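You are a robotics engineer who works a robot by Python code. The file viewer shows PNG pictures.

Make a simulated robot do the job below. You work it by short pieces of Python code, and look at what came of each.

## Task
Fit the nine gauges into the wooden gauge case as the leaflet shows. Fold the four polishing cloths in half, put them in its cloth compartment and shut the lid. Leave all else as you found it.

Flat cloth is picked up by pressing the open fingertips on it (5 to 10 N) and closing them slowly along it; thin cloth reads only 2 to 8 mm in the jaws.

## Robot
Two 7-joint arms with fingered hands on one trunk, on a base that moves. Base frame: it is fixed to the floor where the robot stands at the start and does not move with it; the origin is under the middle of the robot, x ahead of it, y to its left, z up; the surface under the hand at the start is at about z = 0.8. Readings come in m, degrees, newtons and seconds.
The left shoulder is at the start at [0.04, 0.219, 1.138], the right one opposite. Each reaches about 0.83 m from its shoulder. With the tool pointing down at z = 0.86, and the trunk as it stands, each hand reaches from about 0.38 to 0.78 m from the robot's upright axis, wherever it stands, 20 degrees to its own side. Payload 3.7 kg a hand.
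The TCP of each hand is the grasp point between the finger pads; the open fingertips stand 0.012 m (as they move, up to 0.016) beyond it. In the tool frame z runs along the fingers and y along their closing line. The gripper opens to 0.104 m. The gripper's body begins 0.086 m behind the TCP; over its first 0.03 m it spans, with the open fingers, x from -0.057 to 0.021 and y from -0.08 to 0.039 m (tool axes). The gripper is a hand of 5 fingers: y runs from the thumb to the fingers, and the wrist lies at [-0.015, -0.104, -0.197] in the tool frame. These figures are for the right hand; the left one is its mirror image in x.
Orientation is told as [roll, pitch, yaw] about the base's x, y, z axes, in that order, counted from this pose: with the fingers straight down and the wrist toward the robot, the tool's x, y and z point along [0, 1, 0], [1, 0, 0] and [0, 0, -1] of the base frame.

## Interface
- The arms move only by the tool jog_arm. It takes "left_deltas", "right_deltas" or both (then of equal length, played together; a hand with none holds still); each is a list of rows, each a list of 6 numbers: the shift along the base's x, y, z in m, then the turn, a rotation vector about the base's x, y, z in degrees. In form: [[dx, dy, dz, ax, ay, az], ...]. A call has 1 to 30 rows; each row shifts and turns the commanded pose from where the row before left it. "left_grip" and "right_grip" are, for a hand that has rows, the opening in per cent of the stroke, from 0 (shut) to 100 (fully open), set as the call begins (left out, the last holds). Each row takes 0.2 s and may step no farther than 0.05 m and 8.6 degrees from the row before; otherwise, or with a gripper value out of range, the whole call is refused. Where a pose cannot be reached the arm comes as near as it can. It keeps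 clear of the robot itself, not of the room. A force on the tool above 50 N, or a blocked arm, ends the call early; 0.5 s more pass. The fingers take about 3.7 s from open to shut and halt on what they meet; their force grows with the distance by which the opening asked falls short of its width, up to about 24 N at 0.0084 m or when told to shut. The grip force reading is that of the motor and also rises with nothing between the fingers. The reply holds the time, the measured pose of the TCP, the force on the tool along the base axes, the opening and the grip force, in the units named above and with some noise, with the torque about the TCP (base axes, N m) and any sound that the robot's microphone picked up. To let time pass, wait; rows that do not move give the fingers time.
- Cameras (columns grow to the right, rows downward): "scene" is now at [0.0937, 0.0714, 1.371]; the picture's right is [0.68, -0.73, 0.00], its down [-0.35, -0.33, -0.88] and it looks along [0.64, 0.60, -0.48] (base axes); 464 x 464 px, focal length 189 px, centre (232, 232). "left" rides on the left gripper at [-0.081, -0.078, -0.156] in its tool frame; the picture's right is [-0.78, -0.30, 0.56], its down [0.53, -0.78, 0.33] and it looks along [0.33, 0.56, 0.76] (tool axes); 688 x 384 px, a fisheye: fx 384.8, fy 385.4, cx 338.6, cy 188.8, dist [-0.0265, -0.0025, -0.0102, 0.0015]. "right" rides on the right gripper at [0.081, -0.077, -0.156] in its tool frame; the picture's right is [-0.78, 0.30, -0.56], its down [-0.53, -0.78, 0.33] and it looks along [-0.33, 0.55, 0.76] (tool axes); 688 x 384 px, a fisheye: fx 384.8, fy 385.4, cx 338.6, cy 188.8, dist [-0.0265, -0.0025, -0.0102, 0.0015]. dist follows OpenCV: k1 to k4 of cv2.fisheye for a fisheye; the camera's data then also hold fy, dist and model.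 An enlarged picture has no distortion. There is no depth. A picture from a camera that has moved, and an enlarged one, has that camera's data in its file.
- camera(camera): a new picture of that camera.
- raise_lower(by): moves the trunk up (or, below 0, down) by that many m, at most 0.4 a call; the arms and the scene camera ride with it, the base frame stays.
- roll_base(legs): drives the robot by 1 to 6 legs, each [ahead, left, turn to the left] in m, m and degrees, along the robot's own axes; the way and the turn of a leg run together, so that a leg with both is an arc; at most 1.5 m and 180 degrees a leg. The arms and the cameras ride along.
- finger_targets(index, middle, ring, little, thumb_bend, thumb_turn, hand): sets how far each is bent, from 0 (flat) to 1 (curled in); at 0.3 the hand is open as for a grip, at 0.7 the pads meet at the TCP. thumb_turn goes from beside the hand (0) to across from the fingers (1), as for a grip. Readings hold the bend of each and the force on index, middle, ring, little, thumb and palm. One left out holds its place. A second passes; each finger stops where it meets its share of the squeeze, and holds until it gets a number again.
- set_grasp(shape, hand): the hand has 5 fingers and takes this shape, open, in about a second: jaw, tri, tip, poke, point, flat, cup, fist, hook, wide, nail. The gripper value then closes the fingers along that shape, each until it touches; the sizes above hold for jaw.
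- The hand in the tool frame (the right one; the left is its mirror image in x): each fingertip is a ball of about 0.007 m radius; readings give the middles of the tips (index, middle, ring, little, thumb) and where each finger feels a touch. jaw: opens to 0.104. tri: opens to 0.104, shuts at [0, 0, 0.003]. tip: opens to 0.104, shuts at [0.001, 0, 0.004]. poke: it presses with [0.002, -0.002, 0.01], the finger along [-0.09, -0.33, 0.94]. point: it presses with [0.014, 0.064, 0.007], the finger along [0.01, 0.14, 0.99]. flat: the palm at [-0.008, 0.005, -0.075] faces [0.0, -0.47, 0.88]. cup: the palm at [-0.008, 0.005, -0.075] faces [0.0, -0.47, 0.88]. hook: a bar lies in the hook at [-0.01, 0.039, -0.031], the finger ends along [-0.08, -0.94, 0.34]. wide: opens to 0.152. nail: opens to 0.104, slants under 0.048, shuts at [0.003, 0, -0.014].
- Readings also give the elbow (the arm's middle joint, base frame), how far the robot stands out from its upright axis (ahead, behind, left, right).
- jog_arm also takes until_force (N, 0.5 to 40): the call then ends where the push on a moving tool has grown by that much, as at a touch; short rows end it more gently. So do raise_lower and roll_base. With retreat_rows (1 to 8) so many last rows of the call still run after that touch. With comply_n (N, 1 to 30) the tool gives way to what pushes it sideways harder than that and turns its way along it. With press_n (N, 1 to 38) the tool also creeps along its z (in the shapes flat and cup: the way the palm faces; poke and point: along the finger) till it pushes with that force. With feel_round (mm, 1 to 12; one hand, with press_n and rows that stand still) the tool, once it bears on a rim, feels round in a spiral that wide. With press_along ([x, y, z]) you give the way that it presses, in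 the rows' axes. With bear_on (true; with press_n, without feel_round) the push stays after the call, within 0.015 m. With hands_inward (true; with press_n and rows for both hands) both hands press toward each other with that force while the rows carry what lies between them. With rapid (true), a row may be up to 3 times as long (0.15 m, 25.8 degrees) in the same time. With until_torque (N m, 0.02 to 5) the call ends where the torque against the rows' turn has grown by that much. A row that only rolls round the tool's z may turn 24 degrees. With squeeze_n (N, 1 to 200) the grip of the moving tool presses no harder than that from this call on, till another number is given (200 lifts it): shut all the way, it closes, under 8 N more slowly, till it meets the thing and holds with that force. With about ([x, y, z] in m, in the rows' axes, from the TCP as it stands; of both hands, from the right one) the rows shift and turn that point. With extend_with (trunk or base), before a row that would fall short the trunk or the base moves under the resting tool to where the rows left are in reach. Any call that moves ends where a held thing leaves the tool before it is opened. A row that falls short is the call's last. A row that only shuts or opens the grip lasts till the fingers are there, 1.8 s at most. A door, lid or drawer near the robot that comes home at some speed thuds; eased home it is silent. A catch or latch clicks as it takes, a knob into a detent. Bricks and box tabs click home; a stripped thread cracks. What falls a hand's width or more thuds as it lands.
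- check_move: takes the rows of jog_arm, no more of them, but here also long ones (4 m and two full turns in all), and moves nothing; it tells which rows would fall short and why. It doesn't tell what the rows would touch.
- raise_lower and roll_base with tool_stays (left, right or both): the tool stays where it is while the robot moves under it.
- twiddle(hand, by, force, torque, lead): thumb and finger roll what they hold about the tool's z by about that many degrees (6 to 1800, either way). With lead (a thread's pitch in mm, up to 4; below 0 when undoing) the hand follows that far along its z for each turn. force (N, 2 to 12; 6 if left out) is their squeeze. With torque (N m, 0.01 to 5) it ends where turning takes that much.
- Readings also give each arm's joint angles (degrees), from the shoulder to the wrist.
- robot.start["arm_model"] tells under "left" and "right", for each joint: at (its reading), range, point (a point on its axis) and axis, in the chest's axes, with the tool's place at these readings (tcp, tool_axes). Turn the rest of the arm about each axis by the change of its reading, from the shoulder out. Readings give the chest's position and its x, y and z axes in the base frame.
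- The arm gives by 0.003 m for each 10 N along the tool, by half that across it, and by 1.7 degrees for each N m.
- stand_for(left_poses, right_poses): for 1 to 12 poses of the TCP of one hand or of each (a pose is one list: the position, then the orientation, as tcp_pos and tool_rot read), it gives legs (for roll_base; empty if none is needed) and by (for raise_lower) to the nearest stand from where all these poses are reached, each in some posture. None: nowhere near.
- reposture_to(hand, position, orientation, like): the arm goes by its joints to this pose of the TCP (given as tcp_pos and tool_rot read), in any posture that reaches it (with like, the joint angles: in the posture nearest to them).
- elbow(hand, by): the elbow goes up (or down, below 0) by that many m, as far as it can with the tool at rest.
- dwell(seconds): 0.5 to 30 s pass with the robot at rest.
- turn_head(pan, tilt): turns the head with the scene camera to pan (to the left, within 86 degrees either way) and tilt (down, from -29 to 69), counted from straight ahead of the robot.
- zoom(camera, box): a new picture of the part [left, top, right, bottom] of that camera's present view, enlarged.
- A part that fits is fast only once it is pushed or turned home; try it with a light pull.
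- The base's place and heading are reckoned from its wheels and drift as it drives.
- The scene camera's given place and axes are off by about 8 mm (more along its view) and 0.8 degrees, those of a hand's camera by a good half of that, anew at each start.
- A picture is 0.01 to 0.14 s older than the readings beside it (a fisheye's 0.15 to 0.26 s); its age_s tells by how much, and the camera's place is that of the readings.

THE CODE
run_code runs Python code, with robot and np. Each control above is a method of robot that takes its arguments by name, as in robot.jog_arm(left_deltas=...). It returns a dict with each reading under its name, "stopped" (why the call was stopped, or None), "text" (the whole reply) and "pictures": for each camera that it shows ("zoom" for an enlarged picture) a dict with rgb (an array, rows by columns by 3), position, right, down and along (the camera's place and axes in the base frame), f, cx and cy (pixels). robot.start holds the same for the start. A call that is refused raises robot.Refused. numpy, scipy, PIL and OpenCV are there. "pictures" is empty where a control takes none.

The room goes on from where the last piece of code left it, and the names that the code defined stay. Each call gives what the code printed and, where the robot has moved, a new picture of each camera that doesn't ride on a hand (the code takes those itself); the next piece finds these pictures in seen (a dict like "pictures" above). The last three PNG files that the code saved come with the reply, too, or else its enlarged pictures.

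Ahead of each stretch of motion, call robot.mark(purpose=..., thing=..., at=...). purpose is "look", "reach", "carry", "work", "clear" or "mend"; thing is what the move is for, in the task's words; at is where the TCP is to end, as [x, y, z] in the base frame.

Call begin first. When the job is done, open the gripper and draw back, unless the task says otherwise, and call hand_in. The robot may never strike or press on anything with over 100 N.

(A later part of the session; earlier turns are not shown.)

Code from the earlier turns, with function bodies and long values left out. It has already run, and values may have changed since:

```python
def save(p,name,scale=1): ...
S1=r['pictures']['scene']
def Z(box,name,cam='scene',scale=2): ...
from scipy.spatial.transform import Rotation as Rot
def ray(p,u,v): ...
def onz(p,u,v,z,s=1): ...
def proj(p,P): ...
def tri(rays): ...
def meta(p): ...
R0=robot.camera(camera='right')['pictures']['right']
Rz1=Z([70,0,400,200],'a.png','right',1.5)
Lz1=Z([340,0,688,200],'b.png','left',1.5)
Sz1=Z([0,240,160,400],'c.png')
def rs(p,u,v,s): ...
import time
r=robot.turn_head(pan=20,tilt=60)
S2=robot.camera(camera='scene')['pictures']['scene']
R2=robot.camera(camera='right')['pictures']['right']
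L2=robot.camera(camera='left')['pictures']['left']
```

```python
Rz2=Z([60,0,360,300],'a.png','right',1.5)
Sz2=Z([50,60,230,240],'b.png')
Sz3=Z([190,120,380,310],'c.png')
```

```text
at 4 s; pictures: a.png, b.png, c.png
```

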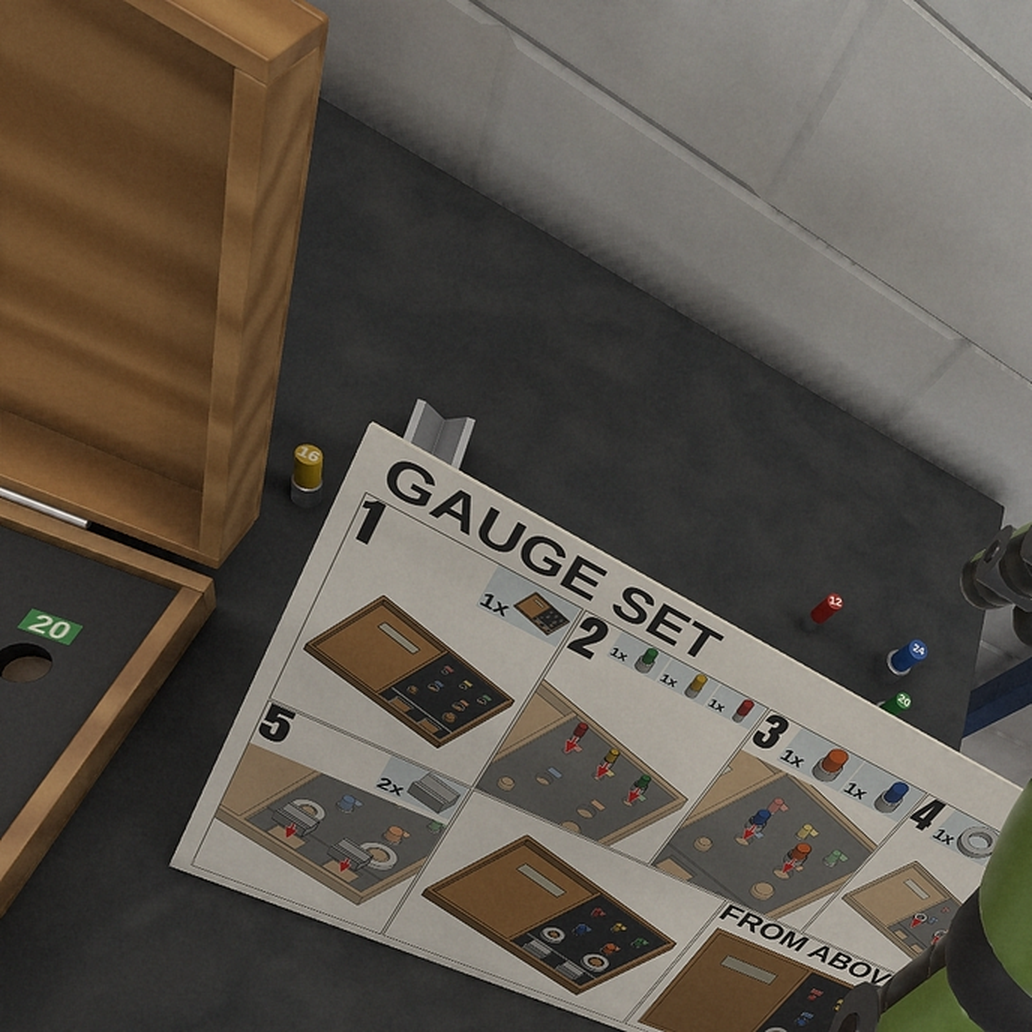

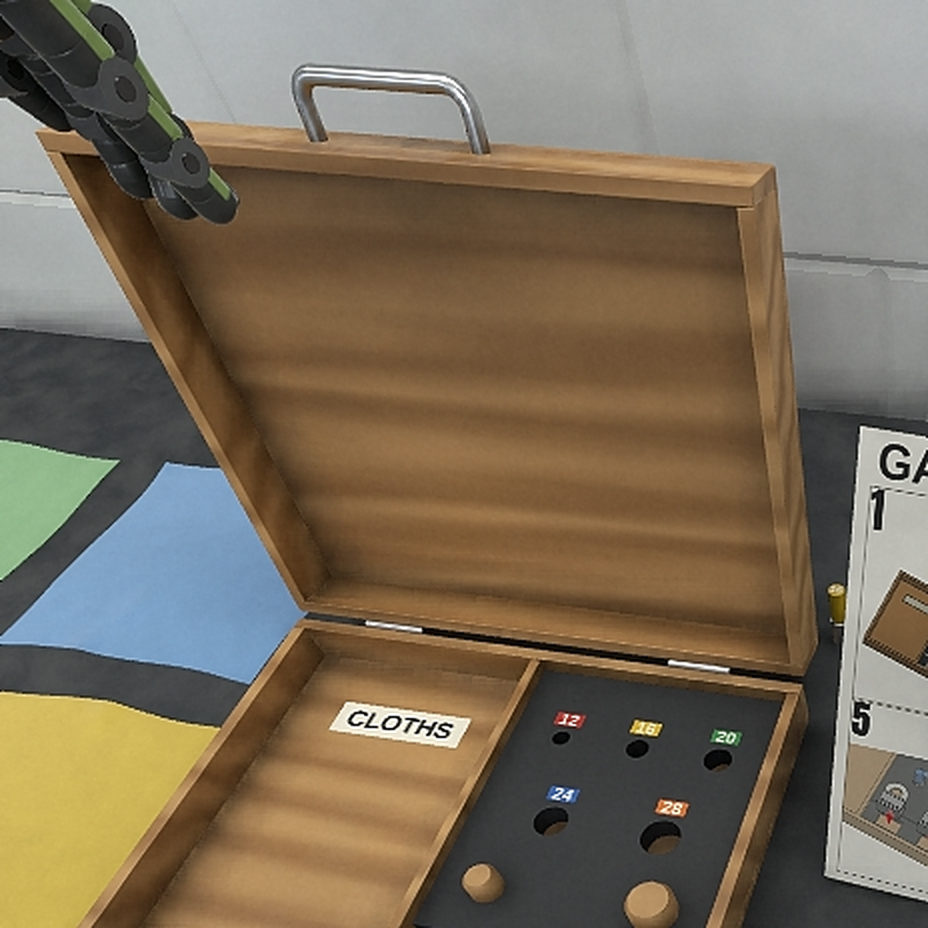

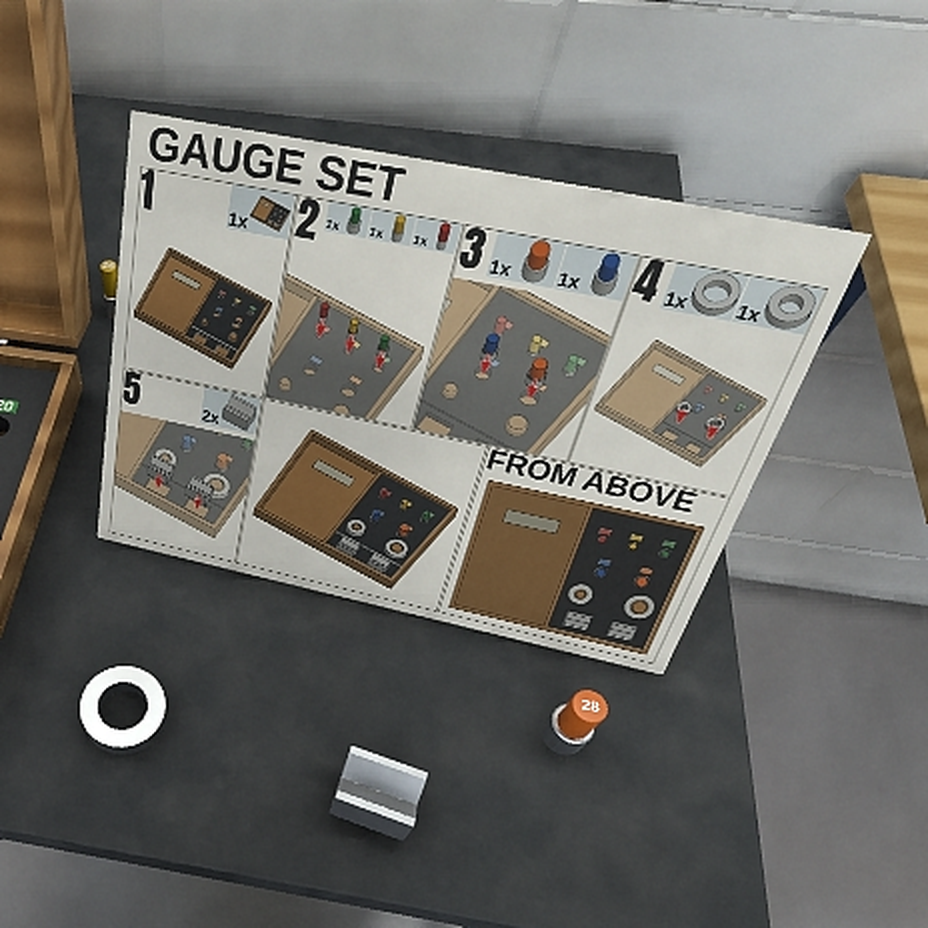

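```python
from scipy.optimize import least_squares
OBS=[]  # (name, cam, meta, u, v, sigma px)
def ob(name,cam,p,u,v,s=1,sig=1.0): OBS.append((name,cam,meta(p),(u+.5)/s-.5,(v+.5)/s-.5,sig))
for n,u,v in [('leafLL',92,960),('leafUL',320,433),('caseBR',142,645),('yelT',244,516),('redT',797,694),('tabFR',955,607),('lidBRo',191,582),('lidBRi',146,635)]: ob(n,'right',Rz1,u,v,1.5)
for n,u,v in [('leafLL',425,755),('leafUL',192,363),('caseBR',219,665),('h20',233,768),('h16',169,821),('h12',109,870),('h24',186,929),('h28',279,857),('ring1',723,848),('tabFR',381,120),('caseFR',618,1017),('postB',361,909)]: ob(n,'left',Lz1,u,v,1.5)
for n,u,v in [('leafLL',904,408),('caseBR',839,160),('h20',727,291),('h16',604,308),('h12',481,324),('h24',460,454),('h28',643,427),('caseFR',712,814),('lidBRo',855,104),('lidBRi',840,148),('postB',620,536)]: ob(n,'scene',Sz1,u,v,2)
for n,u,v in [('leafLL',170,866),('leafUL',371,422),('caseBR',213,579),('yelT',308,454),('redT',835,601),('blueT',919,650),('greenT',904,700),('tabFR',1005,506),('lidBRo',257,519),('lidBRi',219,568),('lidTRi',268,63),('lidTRo',329,17)]: ob(n,'right',Rz2,u,v,1.5)
for n,u,v in [('leafLL',825,875),('leafUL',861,427),('caseBR',803,685),('yelT',837,590),('h20',717,760),('h16',637,749),('h12',561,738),('h24',551,821),('h28',660,837),('lidTRi',753,187),('lidTRo',775,165),('lidTLi',36,132),('lidBRi',805,676),('lidBRo',818,643),('caseBL',303,617),('postB',651,901)]: ob(n,'scene',Sz2,u,v,2)
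for n,u,v in [('leafLL',98,537),('leafUL',132,110),('leafUR',871,235),('leafLR',663,673),('tabFR',678,155),('ring1',123,706),('oraT',590,706),('yelT',108,265)]: ob(n,'scene',Sz3,u,v,2)
for n,u,v in [('leafUL',289,421),('leafUR',586,409),('leafLR',585,604),('ring1',336,712),('oraT',561,628),('lidTRi',224,343)]: ob(n,'scene',S1,u,v,2,0.7)
for n,u,v in [('leafLL',855,294),('leafUL',708,40),('caseBR',726,222),('h20',737,303),('h16',691,344),('h12',646,383),('h24',702,425),('h28',767,371),('ring1',971,353),('caseFR',925,455),('postB',815,405)]: ob(n,'left',L2,u,v,1.5,0.7)
for n,u,v in [('ring1',114,511),('oraT',380,565)]: ob(n,'right',R2,u,v,1.5,0.7)
CAL={c:np.zeros(6) for c in ('scene','left','right')}
def corr(p,c):
    q=dict(p); M=np.array([p['right'],p['down'],p['along']]).T
    U,_,Vt=np.linalg.svd(M); M=U@Vt
    q['position']=np.array(p['position'])+M@c[:3]
    M2=M@Rot.from_rotvec(c[3:]).as_matrix()
    q['right'],q['down'],q['along']=M2.T
    return q
PT={}
def BA(verbose=True):
    names=sorted({o[0] for o in OBS if sum(1 for k in OBS if k[0]==o[0])>1})
    O=[o for o in OBS if o[0] in names]
    x0=[CAL[c] for c in CAL]+[PT[n] if n in PT else tri([ray(o[2],o[3],o[4]) for o in O if o[0]==n])[0] for n in names]
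    x0=np.concatenate(x0); cams=list(CAL)
    def f(x):
        res=[]
        for n,c,p,u,v,s in O:
            i=cams.index(c); j=names.index(n)
            res+=list((proj(corr(p,x[6*i:6*i+6]),x[18+3*j:21+3*j])-[u,v])/s)
        for i,c in enumerate(cams):
            k=1 if c=='scene' else 0.6
            res+=list(x[6*i:6*i+3]/(0.006*k))+list(x[6*i+3:6*i+6]/np.radians(0.6*k))
        return np.array(res)
    sol=least_squares(f,x0,loss='soft_l1',x_scale=0.01); x=sol.x
    for i,c in enumerate(cams): CAL[c]=x[6*i:6*i+6]; print(c,x[6*i:6*i+3],np.degrees(x[6*i+3:6*i+6]))
    r=f(x)
    for j,n in enumerate(names):
        PT[n]=x[18+3*j:21+3*j]
        if verbose: print(n,PT[n],[round(float(np.hypot(*r[2*k:2*k+2])),1) for k,o in enumerate(O) if o[0]==n])
BA()
```

```text
scene [-0.0003 -0.0074  0.0073] [ 0.1794 -0.8897  0.1173]
left [-0.0014 -0.0005  0.0143] [-0.7396  0.3756 -0.2332]
right [ 0.0031  0.0077 -0.0049] [ 0.1618  0.3124 -0.0926]
caseBR [0.5459 0.3175 0.8397] [1.1, 1.3, 0.7, 1.2, 0.1, 0.4]
caseFR [0.2326 0.258  0.8211] [1.2, 4.0, 1.7]
h12 [0.4429 0.4775 0.8279] [0.2, 0.4, 0.1, 0.4]
h16 [0.4534 0.4158 0.8285] [0.6, 0.3, 0.5, 0.6]
h20 [0.4643 0.3529 0.8291] [0.6, 0.6, 0.5, 1.0]
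h24 [0.372  0.4419 0.83  ] [0.5, 0.0, 0.2, 0.4]
h28 [0.3865 0.3595 0.8303] [0.5, 0.4, 0.4, 0.4]
leafLL [0.4081 0.2417 0.8094] [0.2, 1.2, 0.5, 0.9, 0.5, 0.2, 1.7]
leafLR [ 0.4779 -0.198   0.7422] [0.3, 0.4]
leafUL [0.559  0.2535 1.0672] [0.3, 0.7, 0.5, 0.6, 0.3, 0.6, 1.3]
leafUR [ 0.5846 -0.1605  1.0716] [0.2, 0.5]
lidBRi [0.5497 0.3169 0.8468] [0.5, 0.4, 0.2, 0.3]
lidBRo [0.5887 0.3229 0.8431] [1.4, 0.3, 1.2, 0.4]
lidTRi [0.6034 0.3259 1.1602] [0.1, 0.7, 1.0]
lidTRo [0.6475 0.3349 1.1507] [0.0, 0.1]
oraT [ 0.3743 -0.1177  0.8576] [0.5, 0.7, 1.3]
postB [0.3294 0.3337 0.8456] [0.2, 1.2, 1.8, 0.3]
redT [ 0.7645 -0.0011  0.8594] [0.2, 0.3]
ring1 [0.2857 0.1684 0.8205] [0.6, 0.5, 0.8, 1.4, 1.1]
tabFR [ 1.0422 -0.1307  0.7907] [1.1, 0.1, 1.3, 0.4]
yelT [0.6329 0.3249 0.8589] [0.3, 0.2, 0.6, 0.2]
at 4 s; pictures: none, as the robot has not moved
```

```python
Lz3=Z([488,184,688,384],'a.png','left',1.3)
Sz4=Z([0,100,180,280],'b.png')
Sz5=Z([80,260,380,440],'c.png')
r=robot.check_move(right_deltas=[[0.3,-0.13,0,0,0,0],[0,0,-0.46,0,0,0]]); print(r['text'])
print(robot.stand_for(right_poses=[[0.765,0,0.85,0,0,0],[0.443,0.478,0.87,0,0,10]])['text'])
```

```text
right hand would fall short: row 1, 2 (row 1: the arm is stretched; short by 0.058 m and 0.0 degrees; the last pose is in reach with the trunk moved by -0.05 m; with extend_with the robot looks for a place from which the rows are in reach)
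right fingertips at the last pose, as now bent (base frame): [[0.778, -0.066, 0.85], [0.779, -0.083, 0.849], [0.779, -0.099, 0.853], [0.777, -0.114, 0.872], [0.661, -0.072, 0.851]]
legs: [[0.15, 0.225, 0.0], [0.0, 0.0, 15.0]]
by: 0.0
at 4 s; pictures: scene, a.png, b.png, c.png
```

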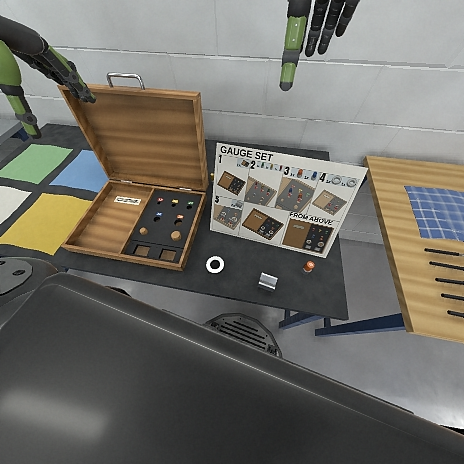

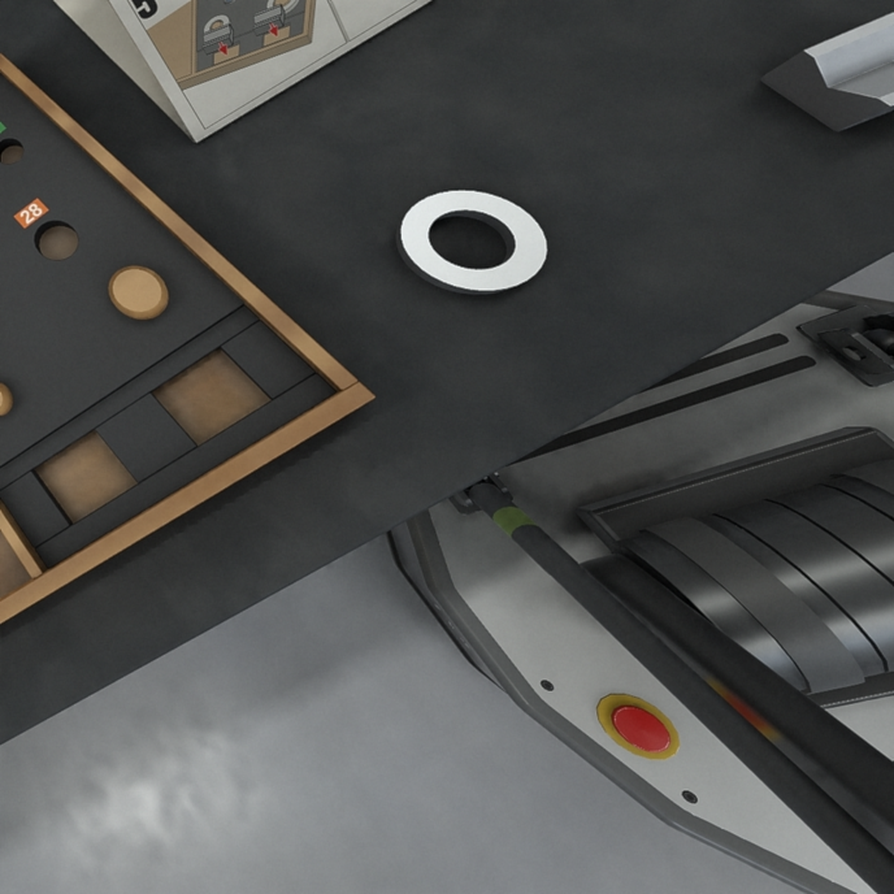

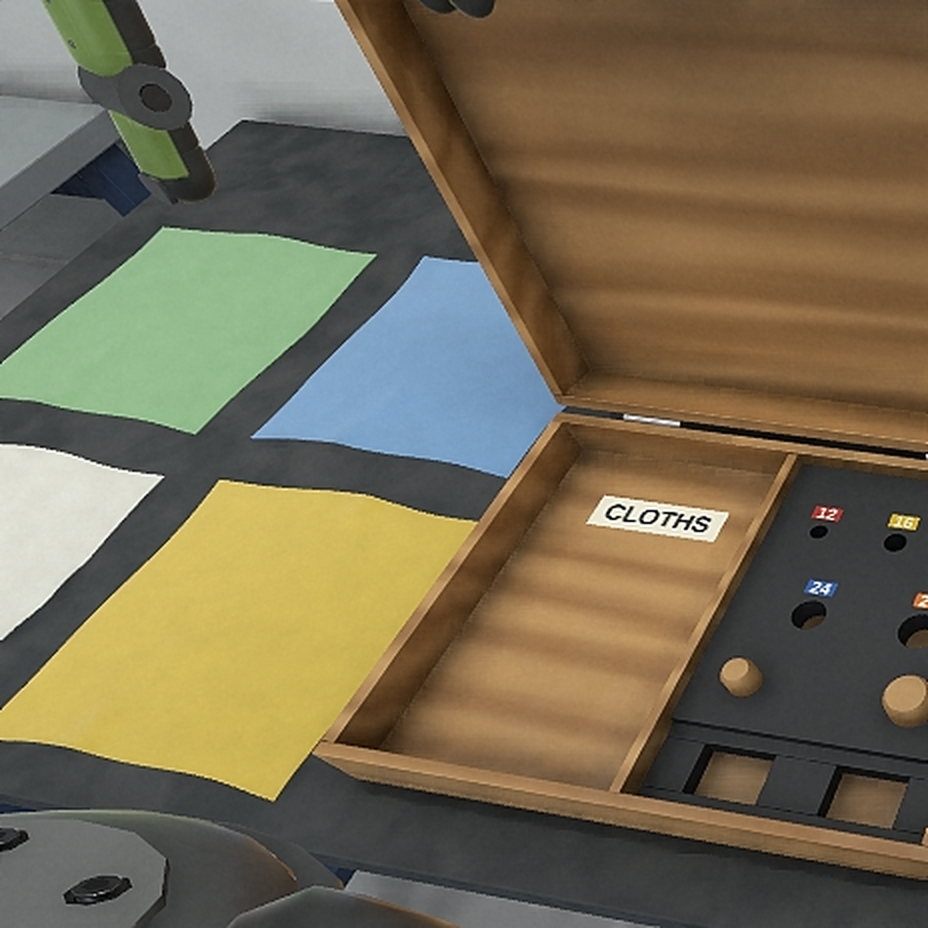

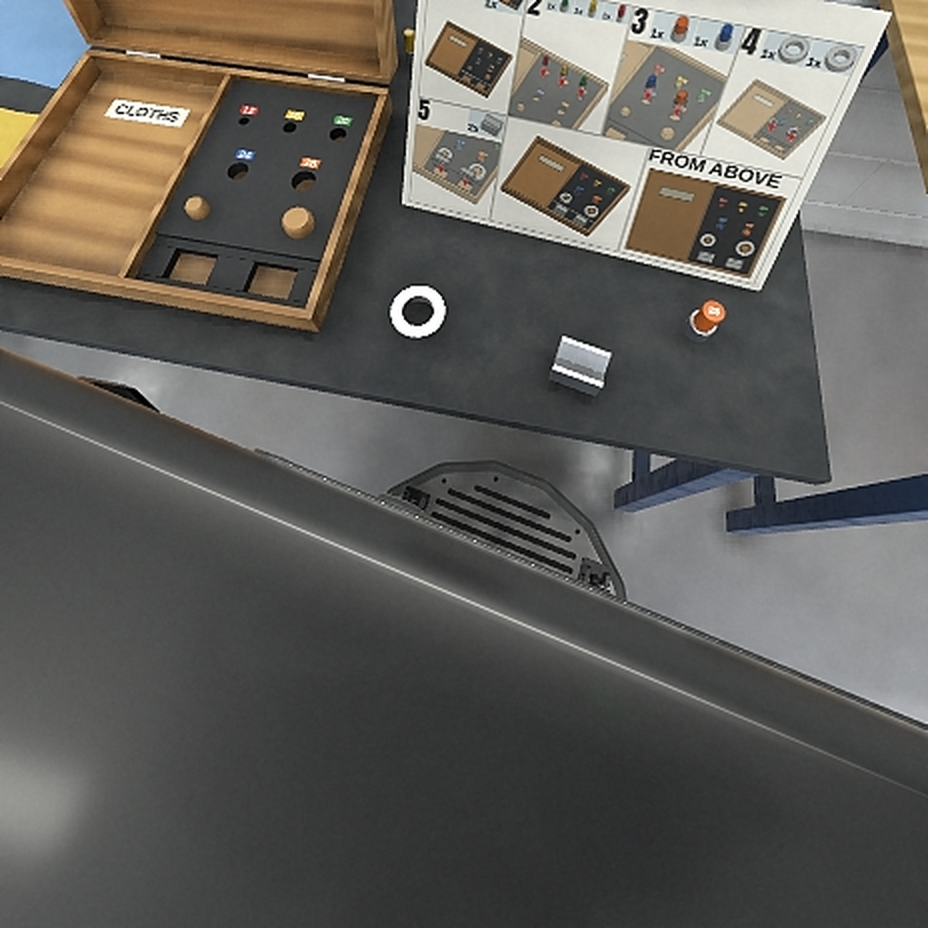

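```python
AM=robot.start['arm_model']
RD=np.array([[0,1,0],[1,0,0],[0,0,-1.]]).T
def Rof(rpy): return Rot.from_euler('xyz',rpy,degrees=True).as_matrix()@RD
def rpyof(R): return Rot.from_matrix(R@RD.T).as_euler('xyz',degrees=True)
def Rax(ax,deg): ax=np.array(ax,float); return Rot.from_rotvec(ax/np.linalg.norm(ax)*np.radians(deg)).as_matrix()
def rodr(a,t):
    K=np.array([[0,-a[2],a[1]],[a[2],0,-a[0]],[-a[1],a[0],0]]); return np.eye(3)+np.sin(t)*K+(1-np.cos(t))*K@K
_M={h:dict(at=np.array(AM[h]['at']),P=np.array(AM[h]['point']),A=np.array(AM[h]['axis'])/np.linalg.norm(AM[h]['axis'],axis=1)[:,None],tcp=np.array(AM[h]['tcp']),T=Rot.from_matrix(np.array(AM[h]['tool_axes']).T).as_matrix(),lim=np.array(AM[h]['range'])) for h in AM}
def fk(h,q,ch):
    m=_M[h]; R=ch[1].copy(); t=ch[0].copy(); pts=[];axs=[]
    for i in range(7):
        pts.append(R@m['P'][i]+t); axs.append(R@m['A'][i])
        Ri=rodr(m['A'][i],np.radians(q[i]-m['at'][i])); t=t+R@(m['P'][i]-Ri@m['P'][i]); R=R@Ri
    return R@m['tcp']+t,R@m['T'],np.array(pts),np.array(axs)
def chest(x,y,hd,z=1.232): return (np.array([x,y,z]),Rax([0,0,1],hd))
def chestof(r): return (np.array(r['chest position']),np.array(r['chest axes']).T)
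def ik(h,p,R,ch,q0,el=None,it=60):
    q=np.array(q0,float); lim=_M[h]['lim']
    for k in range(it):
        t,Rt,P,A=fk(h,q,ch)
        e=np.r_[p-t,0.2*Rot.from_matrix(R@Rt.T).as_rotvec()]
        J=np.vstack([np.cross(A,t-P).T,0.2*A.T])
        if np.linalg.norm(e)<2e-4 and (el is None or k>it*0.6): break
        Ji=J.T@np.linalg.inv(J@J.T+1e-4*np.eye(6)); dq=Ji@e
        if el is not None and k<it*0.6:
            Je=np.zeros((3,7)); Je[:,:3]=np.cross(A[:3],P[3]-P[:3]).T
            dq+=(np.eye(7)-Ji@J)@(Je.T@(el-P[3]))*8
        dq=np.degrees(dq); dq*=min(1,20/max(1e-9,np.abs(dq).max()))
        q=np.clip(q+dq,lim[:,0]+1,lim[:,1]-1)
    t,Rt,P,A=fk(h,q,ch)
    return q,np.linalg.norm(np.r_[p-t,0.2*Rot.from_matrix(R@Rt.T).as_rotvec()])
r=robot.dwell(seconds=0.5) if False else None
q0=np.array([146.3, 6.5, -104.2, 87.2, -69.9, 79.7, -103.9])
t,Rt,P,A=fk('right',q0,(np.array([0.0013, 0.0029, 1.2318]),np.eye(3))); print(t,rpyof(Rt),P)
TH=10.0; RT=Rax([0,0,1],TH)
def T2B(u,v,z): return RT@np.array([u,v,z])
def B2T(p): return RT.T@np.array(p)
def box(o,a,b,c):
    o=np.array(o);E=np.array([a,b,c],float);L=np.linalg.norm(E,axis=1);return (o+E.sum(0)/2,E/L[:,None],L/2)
def dbox(bx,X):
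    d=np.abs((X-bx[0])@bx[1].T)-bx[2]
    return np.linalg.norm(np.maximum(d,0),axis=-1)+np.minimum(d.max(-1),0)
def mkobs():
    LL,UL,UR=PT['leafLL'],PT['leafUL'],PT['leafUR']
    a=UR-UL;a[2]=0;b=UL-LL;b-=a*(a@b)/(a@a);n=np.cross(a,b);n/=np.linalg.norm(n); n*=np.sign(n[0])
    O={'leaf':box(LL,a,b,n*0.004)}
    up=PT['lidTRi']-PT['lidBRi']; vv=RT[:,1]; up-=vv*(vv@up); n=np.cross(vv,up); n/=np.linalg.norm(n)
    O['lid']=box(PT['lidBRi'],vv*0.45,up,n*0.043)
    O['handle']=box(PT['lidTRi']+vv*0.17+n*0.015,vv*0.11,up/np.linalg.norm(up)*0.045,n*0.012)
    O['table']=box(T2B(0.2,-0.31,0.765),RT[:,0]*0.8,vv*1.7,[0,0,0.04])
    O['wall']=box(T2B(1.01,-2,0),RT[:,0]*0.2,vv*4,[0,0,3])
    return O
OB=mkobs()
def seg(a,b,r,n): return [(a+(b-a)*s,r) for s in np.linspace(0,1,n)]
def handpts(h,w=0.03):
    A=np.array; g=w/2+0.007; S=[]
    for x,dz in ((0.008,0),(-0.011,0),(-0.028,-0.004),(-0.045,-0.018)):
        S+=seg(A([x*1.3 if x>0 else x,0.028,-0.085]),A([x,0.03+g*0.55,-0.04+dz/2]),0.012,3)+seg(A([x,0.03+g*0.55,-0.04+dz/2]),A([x,g,0.004+dz]),0.009,4)
    S+=seg(A([0.003,-0.04,-0.11]),A([0.003,-0.03-g*0.4,-0.055]),0.018,3)+seg(A([0,-0.03-g*0.4,-0.055]),A([0,-g,0.003]),0.009,4)
    for x in (0,-0.034): S+=seg(A([x,0.015,-0.095]),A([x,-0.045,-0.135]),0.024,4)
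    S+=seg(A([-0.015,-0.05,-0.135]),A([-0.015,-0.104,-0.197]),0.038,4)
    S+=[(A([0.085,-0.083,-0.165]),0.028)]+seg(A([0.085,-0.083,-0.165]),A([0.01,-0.08,-0.16]),0.018,4)
    X=A([s[0] for s in S]);r=A([s[1] for s in S])
    if h=='left': X[:,0]*=-1
    return X,r
def clear(h,q,ch,w=0.03,skip=('table',),detail=False):
    t,R,P,A=fk(h,q,ch); X,r=handpts(h,w); X=X@R.T+t
    S=seg(P[1],P[3],0.055,8)+seg(P[3],P[5],0.045,12)
    Xa=np.array([s[0] for s in S]);ra=np.array([s[1] for s in S])
    d={}
    for n,b in OB.items():
        if n not in skip: d[n+'/hand']=(dbox(b,X)-r).min()
        d[n+'/arm']=(dbox(b,Xa)-ra).min()
    k=min(d,key=d.get)
    return d if detail else (d[k],k)
for n in PT: print(n,B2T(PT[n]))
for n,u,v in [('blueT',919,650),('greenT',904,700)]:
    PT[n]=onz(corr(Rz2,CAL['right']),u,v,0.859,1.5); print(n,PT[n],B2T(PT[n]))
PT['V2']=onz(corr(Rz2,CAL['right']),440,430,0.835,1.5); print(PT['V2'],B2T(PT['V2']))
```

```text
[0.4214 0.0561 1.3119] [-0.0929  0.0123  0.2836] [[ 0.0409 -0.1502  1.2321]
 [ 0.0409 -0.2187  1.2319]
 [ 0.0933 -0.2296  1.3105]
 [ 0.221  -0.2359  1.4933]
 [ 0.2591 -0.1495  1.5096]
 [ 0.3171  0.0409  1.5092]
 [ 0.3502  0.041   1.4652]]
caseBR [0.5927 0.2178 0.8397]
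caseFR [0.2739 0.2137 0.8211]
h12 [0.5191 0.3933 0.8279]
h16 [0.5187 0.3307 0.8285]
h20 [0.5186 0.2669 0.8291]
h24 [0.4431 0.3706 0.83  ]
h28 [0.443  0.2869 0.8303]
leafLL [0.4438 0.1672 0.8094]
leafLR [ 0.4363 -0.278   0.7422]
leafUL [0.5946 0.1526 1.0672]
leafUR [ 0.5479 -0.2595  1.0716]
lidBRi [0.5964 0.2167 0.8468]
lidBRo [0.6358 0.2158 0.8431]
lidTRi [0.6508 0.2162 1.1602]
lidTRo [0.6958 0.2174 1.1507]
oraT [ 0.3482 -0.181   0.8576]
postB [0.3824 0.2714 0.8456]
redT [ 0.7527 -0.1339  0.8594]
ring1 [0.3106 0.1162 0.8205]
tabFR [ 1.0037 -0.3097  0.7907]
yelT [0.6797 0.21   0.8589]
blueT [ 0.7725 -0.0835  0.859 ] [ 0.7462 -0.2163  0.859 ]
greenT [ 0.7233 -0.0888  0.859 ] [ 0.6969 -0.2131  0.859 ]
[0.7113 0.2892 0.835 ] [0.7507 0.1613 0.835 ]
at 4 s; pictures: none, as the robot has not moved
```

```python
def Rtool(yaw,lean=0,pitch=0):
    # yaw from table normal; lean about closing line (tool y); pitch about tool x
    return Rax([0,0,1],TH+yaw)@RD@Rax([0,1,0],lean)@Rax([1,0,0],pitch)
def best(h,p,R,ch,w=0.03,seeds=None):
    sh=ch[0]+ch[1]@np.array([0.04,-0.22 if h=='right' else 0.22,0]); wr=p+R@np.array([-0.015 if h=='right' else .015,-0.104,-0.197])
    D=np.linalg.norm(wr-sh)
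    if D>0.605 or D<0.2: return None
    n=(wr-sh)/D; up=np.array([0,0,1.])-n*n[2]; up/=np.linalg.norm(up); out=np.cross(n,up)*(1 if h=='right' else -1)
    rad=np.sqrt(max(0.305**2-(D/2)**2,1e-4)); res=[]
    for a in (0,30,60,90,120):
        el=(sh+wr)/2+rad*(np.cos(np.radians(a))*up+np.sin(np.radians(a))*out)
        q,e=ik(h,p,R,ch,seeds if seeds is not None else _M[h]['at'],el,it=40)
        if e<1e-3: res.append((a,round(clear(h,q,ch,w)[0],3),clear(h,q,ch,w)[1],q.round(0)))
    return D,res
def stand(u,v,hd,z=1.232): b=T2B(u,v,0); return chest(b[0],b[1],TH+hd,z)
for st in [(0.0,0.0,45),(0.02,0.05,60),(0.02,-0.05,45)]:
    print('STAND',st); ch=stand(*st)
    for n,p,R in [('green',PT['greenT'],Rtool(0)),('green y30',PT['greenT'],Rtool(30)),('red',PT['redT'],Rtool(0)),('h20',PT['h20']+[0,0,.03],Rtool(30)),('h12',PT['h12']+[0,0,.03],Rtool(30)),('yel',PT['yelT'],Rtool(90,15)),('yel',PT['yelT'],Rtool(90,-15))]:
        b=best('right',p-[0,0,0.01],R,ch)
        print(n,None if b is None else (round(b[0],3),[x[:3] for x in b[1]], b[1][0][3] if b[1] else ''))
```

```text
STAND (0.0, 0.0, 45)
green (np.float64(0.461), [(0, np.float64(-0.031), 'leaf/arm'), (30, np.float64(-0.032), 'leaf/arm'), (60, np.float64(-0.035), 'leaf/arm')], array([  85.,   95., -122.,   90., -137.,   32., -104.]))
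green y30 (np.float64(0.493), [], '')
red (np.float64(0.501), [(0, np.float64(0.006), 'leaf/arm'), (30, np.float64(0.006), 'leaf/arm'), (60, np.float64(0.004), 'leaf/arm'), (90, np.float64(0.0), 'leaf/arm'), (120, np.float64(-0.001), 'leaf/arm')], array([ 103.,   75., -146.,   78., -127.,   29.,  -97.]))
h20 (np.float64(0.454), [(0, np.float64(0.015), 'lid/hand'), (30, np.float64(0.015), 'lid/hand'), (60, np.float64(0.015), 'lid/hand'), (90, np.float64(0.015), 'lid/hand'), (120, np.float64(0.015), 'lid/hand')], array([ 101.,   19., -146.,   92., -133.,   44.,  -60.]))
h12 (np.float64(0.554), [(0, np.float64(0.015), 'lid/hand'), (30, np.float64(0.015), 'lid/hand'), (60, np.float64(0.015), 'lid/hand'), (90, np.float64(0.015), 'lid/hand'), (120, np.float64(0.015), 'lid/hand')], array([  93.,   -0., -146.,   58., -103.,   38.,  -84.]))
yel None
yel (np.float64(0.549), [], '')
STAND (0.02, 0.05, 60)
green (np.float64(0.455), [(0, np.float64(-0.023), 'leaf/arm'), (30, np.float64(-0.026), 'leaf/arm'), (60, np.float64(-0.036), 'leaf/arm'), (90, np.float64(-0.043), 'leaf/arm')], array([  68.,  118., -123.,   92., -152.,   14.,  -85.]))
green y30 (np.float64(0.496), [], '')
red (np.float64(0.474), [(0, np.float64(0.011), 'leaf/arm'), (30, np.float64(0.006), 'leaf/arm'), (60, np.float64(-0.007), 'leaf/arm'), (90, np.float64(-0.035), 'leaf/arm'), (120, np.float64(-0.046), 'leaf/arm')], array([  56.,  106., -108.,   86., -139.,   20.,  -89.]))
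h20 (np.float64(0.358), [(0, np.float64(0.015), 'lid/hand'), (30, np.float64(0.015), 'lid/hand'), (60, np.float64(0.015), 'lid/hand'), (90, np.float64(0.015), 'lid/hand'), (120, np.float64(0.006), 'leaf/arm')], array([ 102.,   52., -146.,  116., -151.,   59.,  -55.]))
h12 (np.float64(0.45), [(0, np.float64(0.015), 'lid/hand'), (30, np.float64(0.015), 'lid/hand'), (60, np.float64(0.015), 'lid/hand'), (90, np.float64(0.015), 'lid/hand'), (120, np.float64(0.015), 'lid/hand')], array([ 101.,   28., -146.,   93., -131.,   49.,  -57.]))
yel (np.float64(0.566), [], '')
yel (np.float64(0.472), [], '')
STAND (0.02, -0.05, 45)
green (np.float64(0.434), [(0, np.float64(-0.028), 'leaf/arm'), (30, np.float64(-0.028), 'leaf/arm'), (60, np.float64(-0.029), 'leaf/arm'), (90, np.float64(-0.029), 'leaf/arm')], array([  96.,   93., -132.,   97., -143.,   40.,  -95.]))
green y30 (np.float64(0.462), [(0, np.float64(0.006), 'leaf/arm'), (30, np.float64(0.006), 'leaf/arm'), (60, np.float64(0.005), 'leaf/arm')], array([  84.,   95., -121.,   90., -109.,   17., -154.]))
red (np.float64(0.483), [(0, np.float64(0.014), 'leaf/arm'), (30, np.float64(0.014), 'leaf/arm'), (60, np.float64(0.012), 'leaf/arm'), (90, np.float64(0.006), 'leaf/arm'), (120, np.float64(0.001), 'leaf/arm')], array([ 103.,   71., -146.,   84., -133.,   35.,  -86.]))
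h20 (np.float64(0.482), [(0, np.float64(0.015), 'lid/hand'), (30, np.float64(0.015), 'lid/hand'), (60, np.float64(0.015), 'lid/hand'), (90, np.float64(0.015), 'lid/hand'), (120, np.float64(0.015), 'lid/hand')], array([ 100.,   10., -146.,   83., -124.,   42.,  -63.]))
h12 (np.float64(0.587), [(0, np.float64(0.015), 'lid/hand'), (30, np.float64(0.015), 'lid/hand'), (60, np.float64(0.015), 'lid/hand'), (90, np.float64(0.015), 'lid/hand'), (120, np.float64(0.015), 'lid/hand')], array([  87.,   -9., -146.,   40.,  -90.,   40.,  -97.]))
yel None
yel (np.float64(0.556), [], '')
at 4 s; pictures: none, as the robot has not moved
```

```python
def _ang(a,p,q):
    p=p-a*(a@p);q=q-a*(a@q);return np.arctan2(a@np.cross(p,q),p@q)
def _dec(R,a1,a2,a3):
    v=R@a3; A=a1@(a3-a2*(a2@a3));B=a1@np.cross(a2,a3);C=a1@v-(a1@a2)*(a2@a3)
    ph=np.arctan2(B,A);d=np.arccos(np.clip(C/np.hypot(A,B),-1,1));out=[]
    for t2 in (ph+d,ph-d):
        R2=rodr(a2,t2);t1=_ang(a1,R2@a3,v);R3=(rodr(a1,t1)@R2).T@R
        out.append(np.degrees([t1,t2,_ang(a3,a2,R3@a2)]))
    return out
def wrap(q,lim): c=lim.mean(1); return (q-c+180)%360-180+c
def aik(h,p,R,ch,sw,margin=2):
    m=_M[h];S=m['P'][1];E0=m['P'][3];W0=m['P'][5];a4=m['A'][3]
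    Rc=ch[1].T@R;pc=ch[1].T@(p-ch[0]);W=pc+Rc@m['T'].T@(W0-m['tcp']);D=np.linalg.norm(W-S)
    a=W0-E0;b=S-E0;ap=a-a4*(a4@a);bp=b-a4*(a4@b)
    c=(ap@ap+bp@bp-(D*D-(a4@(a-b))**2))/(2*np.linalg.norm(ap)*np.linalg.norm(bp))
    if abs(c)>1: return []
    t0=_ang(a4,a,b);out=[]
    for t4 in (t0+np.arccos(c),t0-np.arccos(c)):
        q4=(m['at'][3]+np.degrees(t4)+180)%360-180
        if not m['lim'][3,0]+margin<q4<m['lim'][3,1]-margin: continue
        R4=rodr(a4,t4);W1=E0+R4@a
        def fr(n,e):
            n=n/np.linalg.norm(n);e=e-n*(n@e);e/=np.linalg.norm(e);return np.array([n,e,np.cross(n,e)]).T
        n=(W-S)/D;up=np.array([0,0,1.])-n*n[2];up/=np.linalg.norm(up);o=np.cross(n,up)*(1 if h=='right' else -1)
        Rs=fr(n,np.cos(np.radians(sw))*up+np.sin(np.radians(sw))*o)@fr(W1-S,E0-S).T
        Rw=(Rs@R4).T@Rc@m['T'].T
        for s in _dec(Rs,*m['A'][:3]):
            for w in _dec(Rw,*m['A'][4:]):
                q=wrap(m['at']+np.r_[s,np.degrees(t4),w],m['lim'])
                if (q>m['lim'][:,0]+margin).all() and (q<m['lim'][:,1]-margin).all(): out.append(q)
    return out
def swivel(h,q,ch):
    t,R,P,A=fk(h,q,ch);n=P[5]-P[1];n/=np.linalg.norm(n);up=np.array([0,0,1.])-n*n[2];up/=np.linalg.norm(up);o=np.cross(n,up)*(1 if h=='right' else -1);e=P[3]-P[1]
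    return np.degrees(np.arctan2(e@o,e@up))
ch=chest(0,0,0); t,R,P,A=fk('right',q0,ch); print(swivel('right',q0,ch),aik('right',t,R,ch,swivel('right',q0,ch)))
def scan(h,p,ch,yaws,leans=(0,),pitches=(0,),sws=(10,30,50,70),w=0.03,top=6):
    res=[]
    for y in yaws:
      for l in leans:
        for pi in pitches:
          R=Rtool(y,l,pi)
          for sw in sws:
            qs=aik(h,p,R,ch,sw)
            if qs:
                c=clear(h,qs[0],ch,w); res.append((round(float(c[0]),3),c[1],y,l,pi,sw,[q.round(0).astype(int).tolist() for q in qs]))
    res.sort(key=lambda x:-x[0]); return res[:top]
for st in [(0.0,0.0,30),(0.02,0.05,50),(0.02,0.15,60)]:
    print('STAND',st); ch=stand(*st)
    for n in ('greenT','redT','yelT'):
        print(n)
        for x in scan('right',PT[n]-[0,0,.01],ch,range(-90,121,30),(-20,0,20),top=4): print('  ',x)
```

```text
44.061613636995844 [array([ 146.3,    6.5, -104.2,   87.2,  -69.9,   79.7, -103.9]), array([ 146.3   ,    6.5   , -104.2   ,   87.2   ,  110.0966,  -79.6894,   76.1007])]
STAND (0.0, 0.0, 30)
greenT
   (0.039, 'leaf/hand', 30, 20, 0, 70, [[58, 69, -87, 52, -36, 39, 137], [58, 69, -87, 52, 144, -39, -43]])
   (0.038, 'leaf/arm', 30, 20, 0, 50, [[80, 67, -125, 52, -7, 36, 123]])
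   (0.029, 'leaf/arm', 90, -20, 0, 70, [[62, 70, -90, 58, -36, 44, 69], [62, 70, -90, 58, 144, -44, -111]])
   (0.028, 'leaf/arm', 90, -20, 0, 50, [[86, 67, -131, 58, -8, 40, 55]])
redT
   (0.007, 'leaf/arm', 30, 0, 0, 50, [[88, 53, -132, 56, -52, 17, 165], [88, 53, -132, 56, 128, -17, -15]])
   (0.005, 'leaf/arm', 60, 0, 0, 50, [[77, 46, -123, 29, -14, 47, 102]])
   (0.004, 'leaf/arm', 90, -20, 0, 50, [[79, 50, -125, 38, -7, 45, 61]])
   (0.003, 'leaf/arm', -60, 0, 0, 50, [[84, 32, -130, 41, -99, 67, -69], [84, 32, -130, 41, 81, -66, 111]])
yelT
   (-0.017, 'lid/hand', 0, 0, 0, 50, [[83, 2, -133, 34, -99, 47, -98], [83, 2, -133, 34, 81, -47, 82]])
   (-0.017, 'lid/hand', 0, 0, 0, 70, [[78, 5, -113, 34, -117, 53, -100], [78, 5, -113, 34, 63, -53, 80]])
   (-0.019, 'lid/hand', -30, 20, 0, 50, [[84, 4, -133, 45, -111, 52, -48], [84, 4, -133, 45, 69, -52, 132]])
   (-0.019, 'lid/hand', -30, 20, 0, 70, [[78, 8, -114, 45, -127, 59, -53], [78, 8, -114, 45, 53, -59, 127]])
STAND (0.02, 0.05, 50)
greenT
   (0.04, 'leaf/arm', -90, 0, 0, 10, [[-61, 121, -15, 76, -71, 49, -40], [-61, 121, -15, 76, 109, -49, 140]])
   (0.037, 'leaf/arm', -90, -20, 0, 50, [[78, 73, -122, 50, -90, 87, -68], [78, 73, -122, 50, 90, -87, 112]])
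   (0.035, 'leaf/arm', -90, 0, 0, 30, [[-57, 110, -3, 76, -88, 62, -38], [-57, 110, -3, 76, 92, -62, 142]])
   (0.03, 'leaf/arm', 90, 0, 0, 30, [[61, 86, -123, 39, 3, 70, 57]])
redT
   (0.045, 'leaf/arm', 90, -20, 0, 10, [[-63, 107, -17, 59, 46, 48, 25], [-63, 107, -17, 59, -134, -48, -155]])
   (0.044, 'leaf/arm', 60, 0, 0, 30, [[-63, 99, 1, 56, 14, 39, 79]])
   (0.042, 'leaf/arm', -90, 0, 0, 50, [[88, 67, -132, 57, -95, 77, -45], [88, 67, -132, 57, 85, -77, 135]])
   (0.037, 'leaf/arm', -60, -20, 0, 50, [[83, 64, -128, 51, -100, 78, -81], [83, 64, -128, 51, 80, -78, 99]])
yelT
   (0.006, 'leaf/hand', 60, 20, 0, 50, [[87, 56, -133, 63, -9, 27, 127]])
   (0.005, 'leaf/arm', 90, 20, 0, 30, [[77, 38, -144, 22, 12, 69, 100]])
   (0.003, 'leaf/arm', 60, 20, 0, 70, [[70, 61, -101, 63, -43, 32, 147], [70, 61, -101, 63, 137, -32, -33]])
   (0.001, 'leaf/arm', 90, 20, 0, 50, [[74, 40, -122, 22, -9, 69, 105]])
STAND (0.02, 0.15, 60)
greenT
   (0.038, 'leaf/arm', -90, -20, 0, 30, [[25, 89, -87, 43, -78, 73, -82], [25, 89, -87, 43, 102, -73, 98]])
   (0.037, 'leaf/arm', -60, -20, 0, 10, [[-21, 102, -60, 69, -84, 44, -81], [-21, 102, -60, 69, 96, -44, 99], [159, 78, 120, 69, -84, 44, -81], [159, 78, 120, 69, 96, -44, 99]])
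   (0.035, 'leaf/arm', -90, 0, 0, 10, [[-10, 103, -70, 71, -78, 43, -52], [-10, 103, -70, 71, 102, -43, 128]])
   (0.027, 'leaf/arm', -90, 0, 0, 30, [[43, 102, -105, 71, -94, 55, -50], [43, 102, -105, 71, 86, -55, 130]])
redT
   (0.059, 'leaf/arm', -90, 0, 0, 10, [[-57, 106, -22, 60, -66, 50, -56], [-57, 106, -22, 60, 114, -50, 124]])
   (0.051, 'leaf/arm', -90, 0, 0, 30, [[-39, 97, -22, 60, -85, 60, -53], [-39, 97, -22, 60, 95, -60, 127]])
   (0.049, 'leaf/arm', -60, -20, 0, 30, [[-63, 98, 1, 56, -90, 61, -86], [-63, 98, 1, 56, 90, -61, 94]])
   (0.037, 'leaf/arm', -90, 0, 0, 50, [[94, 93, -138, 60, -102, 71, -53], [94, 93, -138, 60, 78, -71, 127]])
yelT
   (0.021, 'lid/hand', 90, 20, 0, 50, [[74, 74, -119, 51, -13, 61, 98]])
   (0.012, 'leaf/arm', 90, 20, 0, 70, [[42, 75, -70, 51, -35, 65, 107], [42, 75, -70, 51, 144, -65, -73]])
   (0.006, 'leaf/hand', 60, 20, 0, 10, [[-63, 117, -15, 75, 56, 40, 75], [-63, 117, -15, 75, -124, -40, -105]])
   (0.006, 'leaf/hand', 60, 20, 0, 30, [[-58, 106, -3, 75, 27, 32, 91], [-58, 106, -3, 75, -153, -32, -89]])
at 4 s; pictures: none, as the robot has not moved
```

```python
def good(q,h='right',mg=8):
    l=_M[h]['lim']; return (q>l[:,0]+mg).all() and (q<l[:,1]-mg).all() and q[1]<78 and q[3]>30
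def scan2(h,p,ch,yaws,leans=(0,),pitches=(0,),sws=(40,55,70),w=0.03,top=3):
    res=[]
    for y in yaws:
      for l in leans:
        for pi in pitches:
          R=Rtool(y,l,pi)
          for sw in sws:
            qs=[q for q in aik(h,p,R,ch,sw) if good(q,h)]
            if qs:
                c=clear(h,qs[0],ch,w); res.append((round(float(c[0]),3),c[1],y,l,pi,sw,[q.round(0).astype(int).tolist() for q in qs]))
    res.sort(key=lambda x:-x[0]); return res[:top]
t0=time.time()
for st in [(0.05,-0.1,30),(0.05,0.0,30),(0.05,0.0,45),(0.05,0.1,30),(0.05,0.1,45),(0.05,0.2,30)]:
    print('STAND',st); ch=stand(*st)
    for n in ('greenT','redT'):
        for x in scan2('right',PT[n]-[0,0,.01],ch,(-90,-60,-30,0,30,60),(-15,0,15),top=3): print('  ',n,x)
print(time.time()-t0)
```

```text
STAND (0.05, -0.1, 30)
   greenT (0.05, 'leaf/hand', 60, 15, 0, 55, [[84, 61, -125, 61, -19, 41, 113]])
   greenT (0.05, 'leaf/hand', 60, 15, 0, 70, [[70, 63, -99, 61, -39, 45, 123], [70, 63, -99, 61, 141, -45, -57]])
   greenT (0.032, 'leaf/hand', 30, 15, 0, 55, [[93, 67, -134, 82, 126, -11, -10]])
   redT (0.044, 'leaf/arm', 60, 0, 0, 55, [[86, 48, -127, 58, -33, 26, 126], [86, 48, -127, 58, 147, -26, -54]])
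   redT (0.038, 'leaf/arm', 60, 15, 0, 40, [[82, 39, -137, 34, 3, 50, 110]])
   redT (0.037, 'leaf/arm', 30, 15, 0, 55, [[87, 51, -128, 64, 135, -16, -11]])
STAND (0.05, 0.0, 30)
   greenT (0.05, 'leaf/hand', 60, 15, 0, 55, [[77, 67, -117, 51, -18, 53, 104]])
   greenT (0.05, 'leaf/hand', 60, 15, 0, 70, [[60, 69, -88, 51, -36, 56, 111], [60, 69, -88, 51, 144, -56, -69]])
   greenT (0.032, 'leaf/hand', 30, 15, 0, 55, [[90, 77, -131, 75, -28, 21, 136], [90, 77, -131, 75, 152, -21, -44]])
   redT (0.032, 'leaf/arm', 60, 0, 0, 55, [[85, 59, -125, 58, -26, 32, 111], [85, 59, -125, 58, 154, -32, -69]])
   redT (0.023, 'leaf/arm', -90, 0, 0, 55, [[81, 30, -124, 37, -93, 85, -48], [81, 30, -124, 37, 87, -85, 132]])
   redT (0.023, 'leaf/arm', -60, 0, 0, 55, [[88, 41, -129, 64, -108, 71, -55], [88, 41, -129, 64, 72, -71, 125]])
STAND (0.05, 0.0, 45)
   greenT (0.05, 'leaf/arm', -90, -15, 0, 55, [[87, 68, -127, 66, -93, 88, -50], [87, 68, -127, 66, 87, -88, 130]])
   greenT (0.032, 'leaf/arm', -90, -15, 0, 70, [[66, 71, -95, 66, -105, 96, -52], [66, 71, -95, 66, 75, -96, 128]])
   greenT (0.029, 'leaf/arm', -60, -15, 0, 55, [[98, 73, -139, 84, -111, 79, -60], [98, 73, -139, 84, 69, -79, 120]])
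   redT (0.051, 'leaf/arm', -90, 0, 0, 55, [[87, 57, -127, 61, -96, 83, -37], [87, 57, -127, 61, 84, -83, 143]])
   redT (0.051, 'leaf/arm', 60, 15, 0, 40, [[84, 73, -137, 49, 1, 51, 98]])
   redT (0.049, 'leaf/arm', -90, -15, 0, 40, [[82, 45, -137, 35, -74, 88, -63], [82, 45, -137, 35, 106, -88, 117]])
STAND (0.05, 0.1, 30)
   greenT (0.025, 'leaf/arm', -90, -15, 0, 55, [[82, 53, -123, 49, -95, 86, -65], [82, 53, -123, 49, 85, -86, 115]])
   greenT (0.016, 'leaf/arm', -90, 0, 0, 55, [[90, 61, -130, 70, -105, 77, -43], [90, 61, -130, 70, 75, -77, 137]])
   greenT (0.012, 'leaf/arm', -90, -15, 0, 70, [[73, 55, -101, 49, -109, 93, -66], [73, 55, -101, 49, 71, -93, 114]])
   redT (0.027, 'leaf/arm', -90, 0, 0, 55, [[83, 44, -124, 47, -98, 80, -50], [83, 44, -124, 47, 82, -80, 130]])
   redT (0.025, 'leaf/arm', -60, -15, 0, 55, [[83, 44, -125, 49, -104, 76, -80], [83, 44, -125, 49, 76, -76, 100]])
   redT (0.019, 'leaf/arm', -60, 0, 0, 55, [[90, 54, -130, 69, -114, 66, -60], [90, 54, -130, 69, 66, -66, 120]])
STAND (0.05, 0.1, 45)
   greenT (0.001, 'leaf/arm', 60, 15, 0, 70, [[-21, 76, -3, 36, -36, 73, 96], [-21, 76, -3, 36, 144, -73, -84]])
   redT (0.052, 'leaf/arm', -90, -15, 0, 40, [[84, 57, -137, 41, -79, 83, -67], [84, 57, -137, 41, 101, -82, 113]])
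   redT (0.045, 'leaf/arm', -90, 0, 0, 55, [[87, 70, -127, 65, -102, 79, -43], [87, 70, -127, 65, 78, -79, 137]])
   redT (0.042, 'leaf/arm', -60, -15, 0, 55, [[87, 70, -128, 67, -109, 76, -73], [87, 70, -128, 67, 71, -76, 107]])
STAND (0.05, 0.2, 30)
   greenT (0.022, 'leaf/arm', -90, -15, 0, 40, [[84, 56, -137, 40, -85, 76, -77], [84, 56, -137, 40, 95, -76, 103]])
   greenT (0.013, 'leaf/arm', -90, -15, 0, 55, [[76, 59, -117, 40, -99, 81, -77], [76, 59, -117, 40, 81, -81, 103]])
   greenT (0.006, 'leaf/arm', -90, 0, 0, 55, [[87, 70, -127, 64, -108, 72, -54], [87, 70, -127, 64, 72, -72, 126]])
   redT (0.021, 'leaf/arm', -90, 0, 0, 55, [[81, 54, -122, 47, -101, 75, -58], [81, 54, -122, 47, 79, -75, 122]])
   redT (0.019, 'leaf/arm', -60, -15, 0, 55, [[82, 55, -122, 49, -108, 70, -87], [82, 55, -122, 49, 72, -70, 93]])
   redT (0.01, 'leaf/arm', -60, 0, 0, 55, [[89, 65, -129, 67, -116, 60, -69], [89, 65, -129, 67, 64, -60, 111]])
0.773277759552002
at 4 s; pictures: none, as the robot has not moved
```

```python
cS1=corr(S1,CAL['scene']); cSz5=corr(Sz5,CAL['scene'])
for n,(u,v) in dict(leg=(558,828),leg2=(640,808)).items(): print(n,B2T(onz(cS1,u,v,0,2)))
for n,(u,v) in dict(leg=(618,511),leg2=(730,533)).items(): print(n,B2T(onz(cSz5,u,v,0,2)))
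for z in (0.15,0.2,0.25,0.3,0.35):
    print(z,[onz(cS1,u,v,z,2)[:2].round(3).tolist() for u,v in [(470,828),(352,925),(592,925)]],[np.linalg.norm(onz(corr(Lz3,CAL['left']),u,v,z,1.3)[:2]).round(3) for u,v in [(388,535),(490,680),(670,825),(820,885)]])
print('edge',[B2T(onz(cSz5,u,v,0.805,2)) for u,v in [(10,330),(400,402),(828,474)]])
cSz4=corr(Sz4,CAL['scene'])
for n,(u,v) in dict(y1=(218,480),y2=(275,800),y3=(0,738),b1=(252,437),b2=(424,257),g1=(163,228),g2=(377,255),g3=(195,433),w=(164,477),tab=(243,120)).items(): print(n,B2T(onz(cSz4,u,v,0.806,2)))
for n,(u,v) in dict(FL=(312,754),BL=(556,417),div=(617,793),divB=(793,454)).items(): print(n,B2T(onz(cSz4,u,v,0.84,2)))
```

```text
leg [ 0.2327 -0.2691  0.    ]
leg2 [ 0.2341 -0.4981  0.    ]
leg [ 0.2294 -0.2672  0.    ]
leg2 [ 0.2297 -0.5017  0.    ]
0.15 [[0.257, 0.004], [0.112, 0.242], [0.118, -0.243]] [np.float64(0.264), np.float64(0.263), np.float64(0.275), np.float64(0.272)]
0.2 [[0.251, 0.004], [0.112, 0.232], [0.118, -0.232]] [np.float64(0.269), np.float64(0.263), np.float64(0.268), np.float64(0.26)]
0.25 [[0.246, 0.004], [0.113, 0.222], [0.118, -0.222]] [np.float64(0.275), np.float64(0.265), np.float64(0.262), np.float64(0.249)]
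0.3 [[0.24, 0.004], [0.113, 0.212], [0.119, -0.212]] [np.float64(0.28), np.float64(0.267), np.float64(0.257), np.float64(0.239)]
0.35 [[0.235, 0.004], [0.114, 0.203], [0.119, -0.202]] [np.float64(0.286), np.float64(0.269), np.float64(0.253), np.float64(0.231)]
edge [array([0.2167, 0.5539, 0.805 ]), array([0.2172, 0.1156, 0.805 ]), array([ 0.2241, -0.3017,  0.805 ])]
y1 [0.5021 0.9276 0.806 ]
y2 [0.2496 0.6902 0.806 ]
y3 [0.2582 0.9172 0.806 ]
b1 [0.5509 0.9317 0.806 ]
b2 [0.7968 0.9225 0.806 ]
g1 [0.7953 1.2152 0.806 ]
g2 [0.792 0.971 0.806]
g3 [0.5468 0.9844 0.806 ]
w [0.4973 0.9754 0.806 ]
tab [0.9817 1.2627 0.806 ]
FL [0.2754 0.6495 0.84  ]
BL [0.5882 0.6446 0.84  ]
div [0.2845 0.435  0.84  ]
divB [0.5822 0.4353 0.84  ]
at 4 s; pictures: none, as the robot has not moved
```

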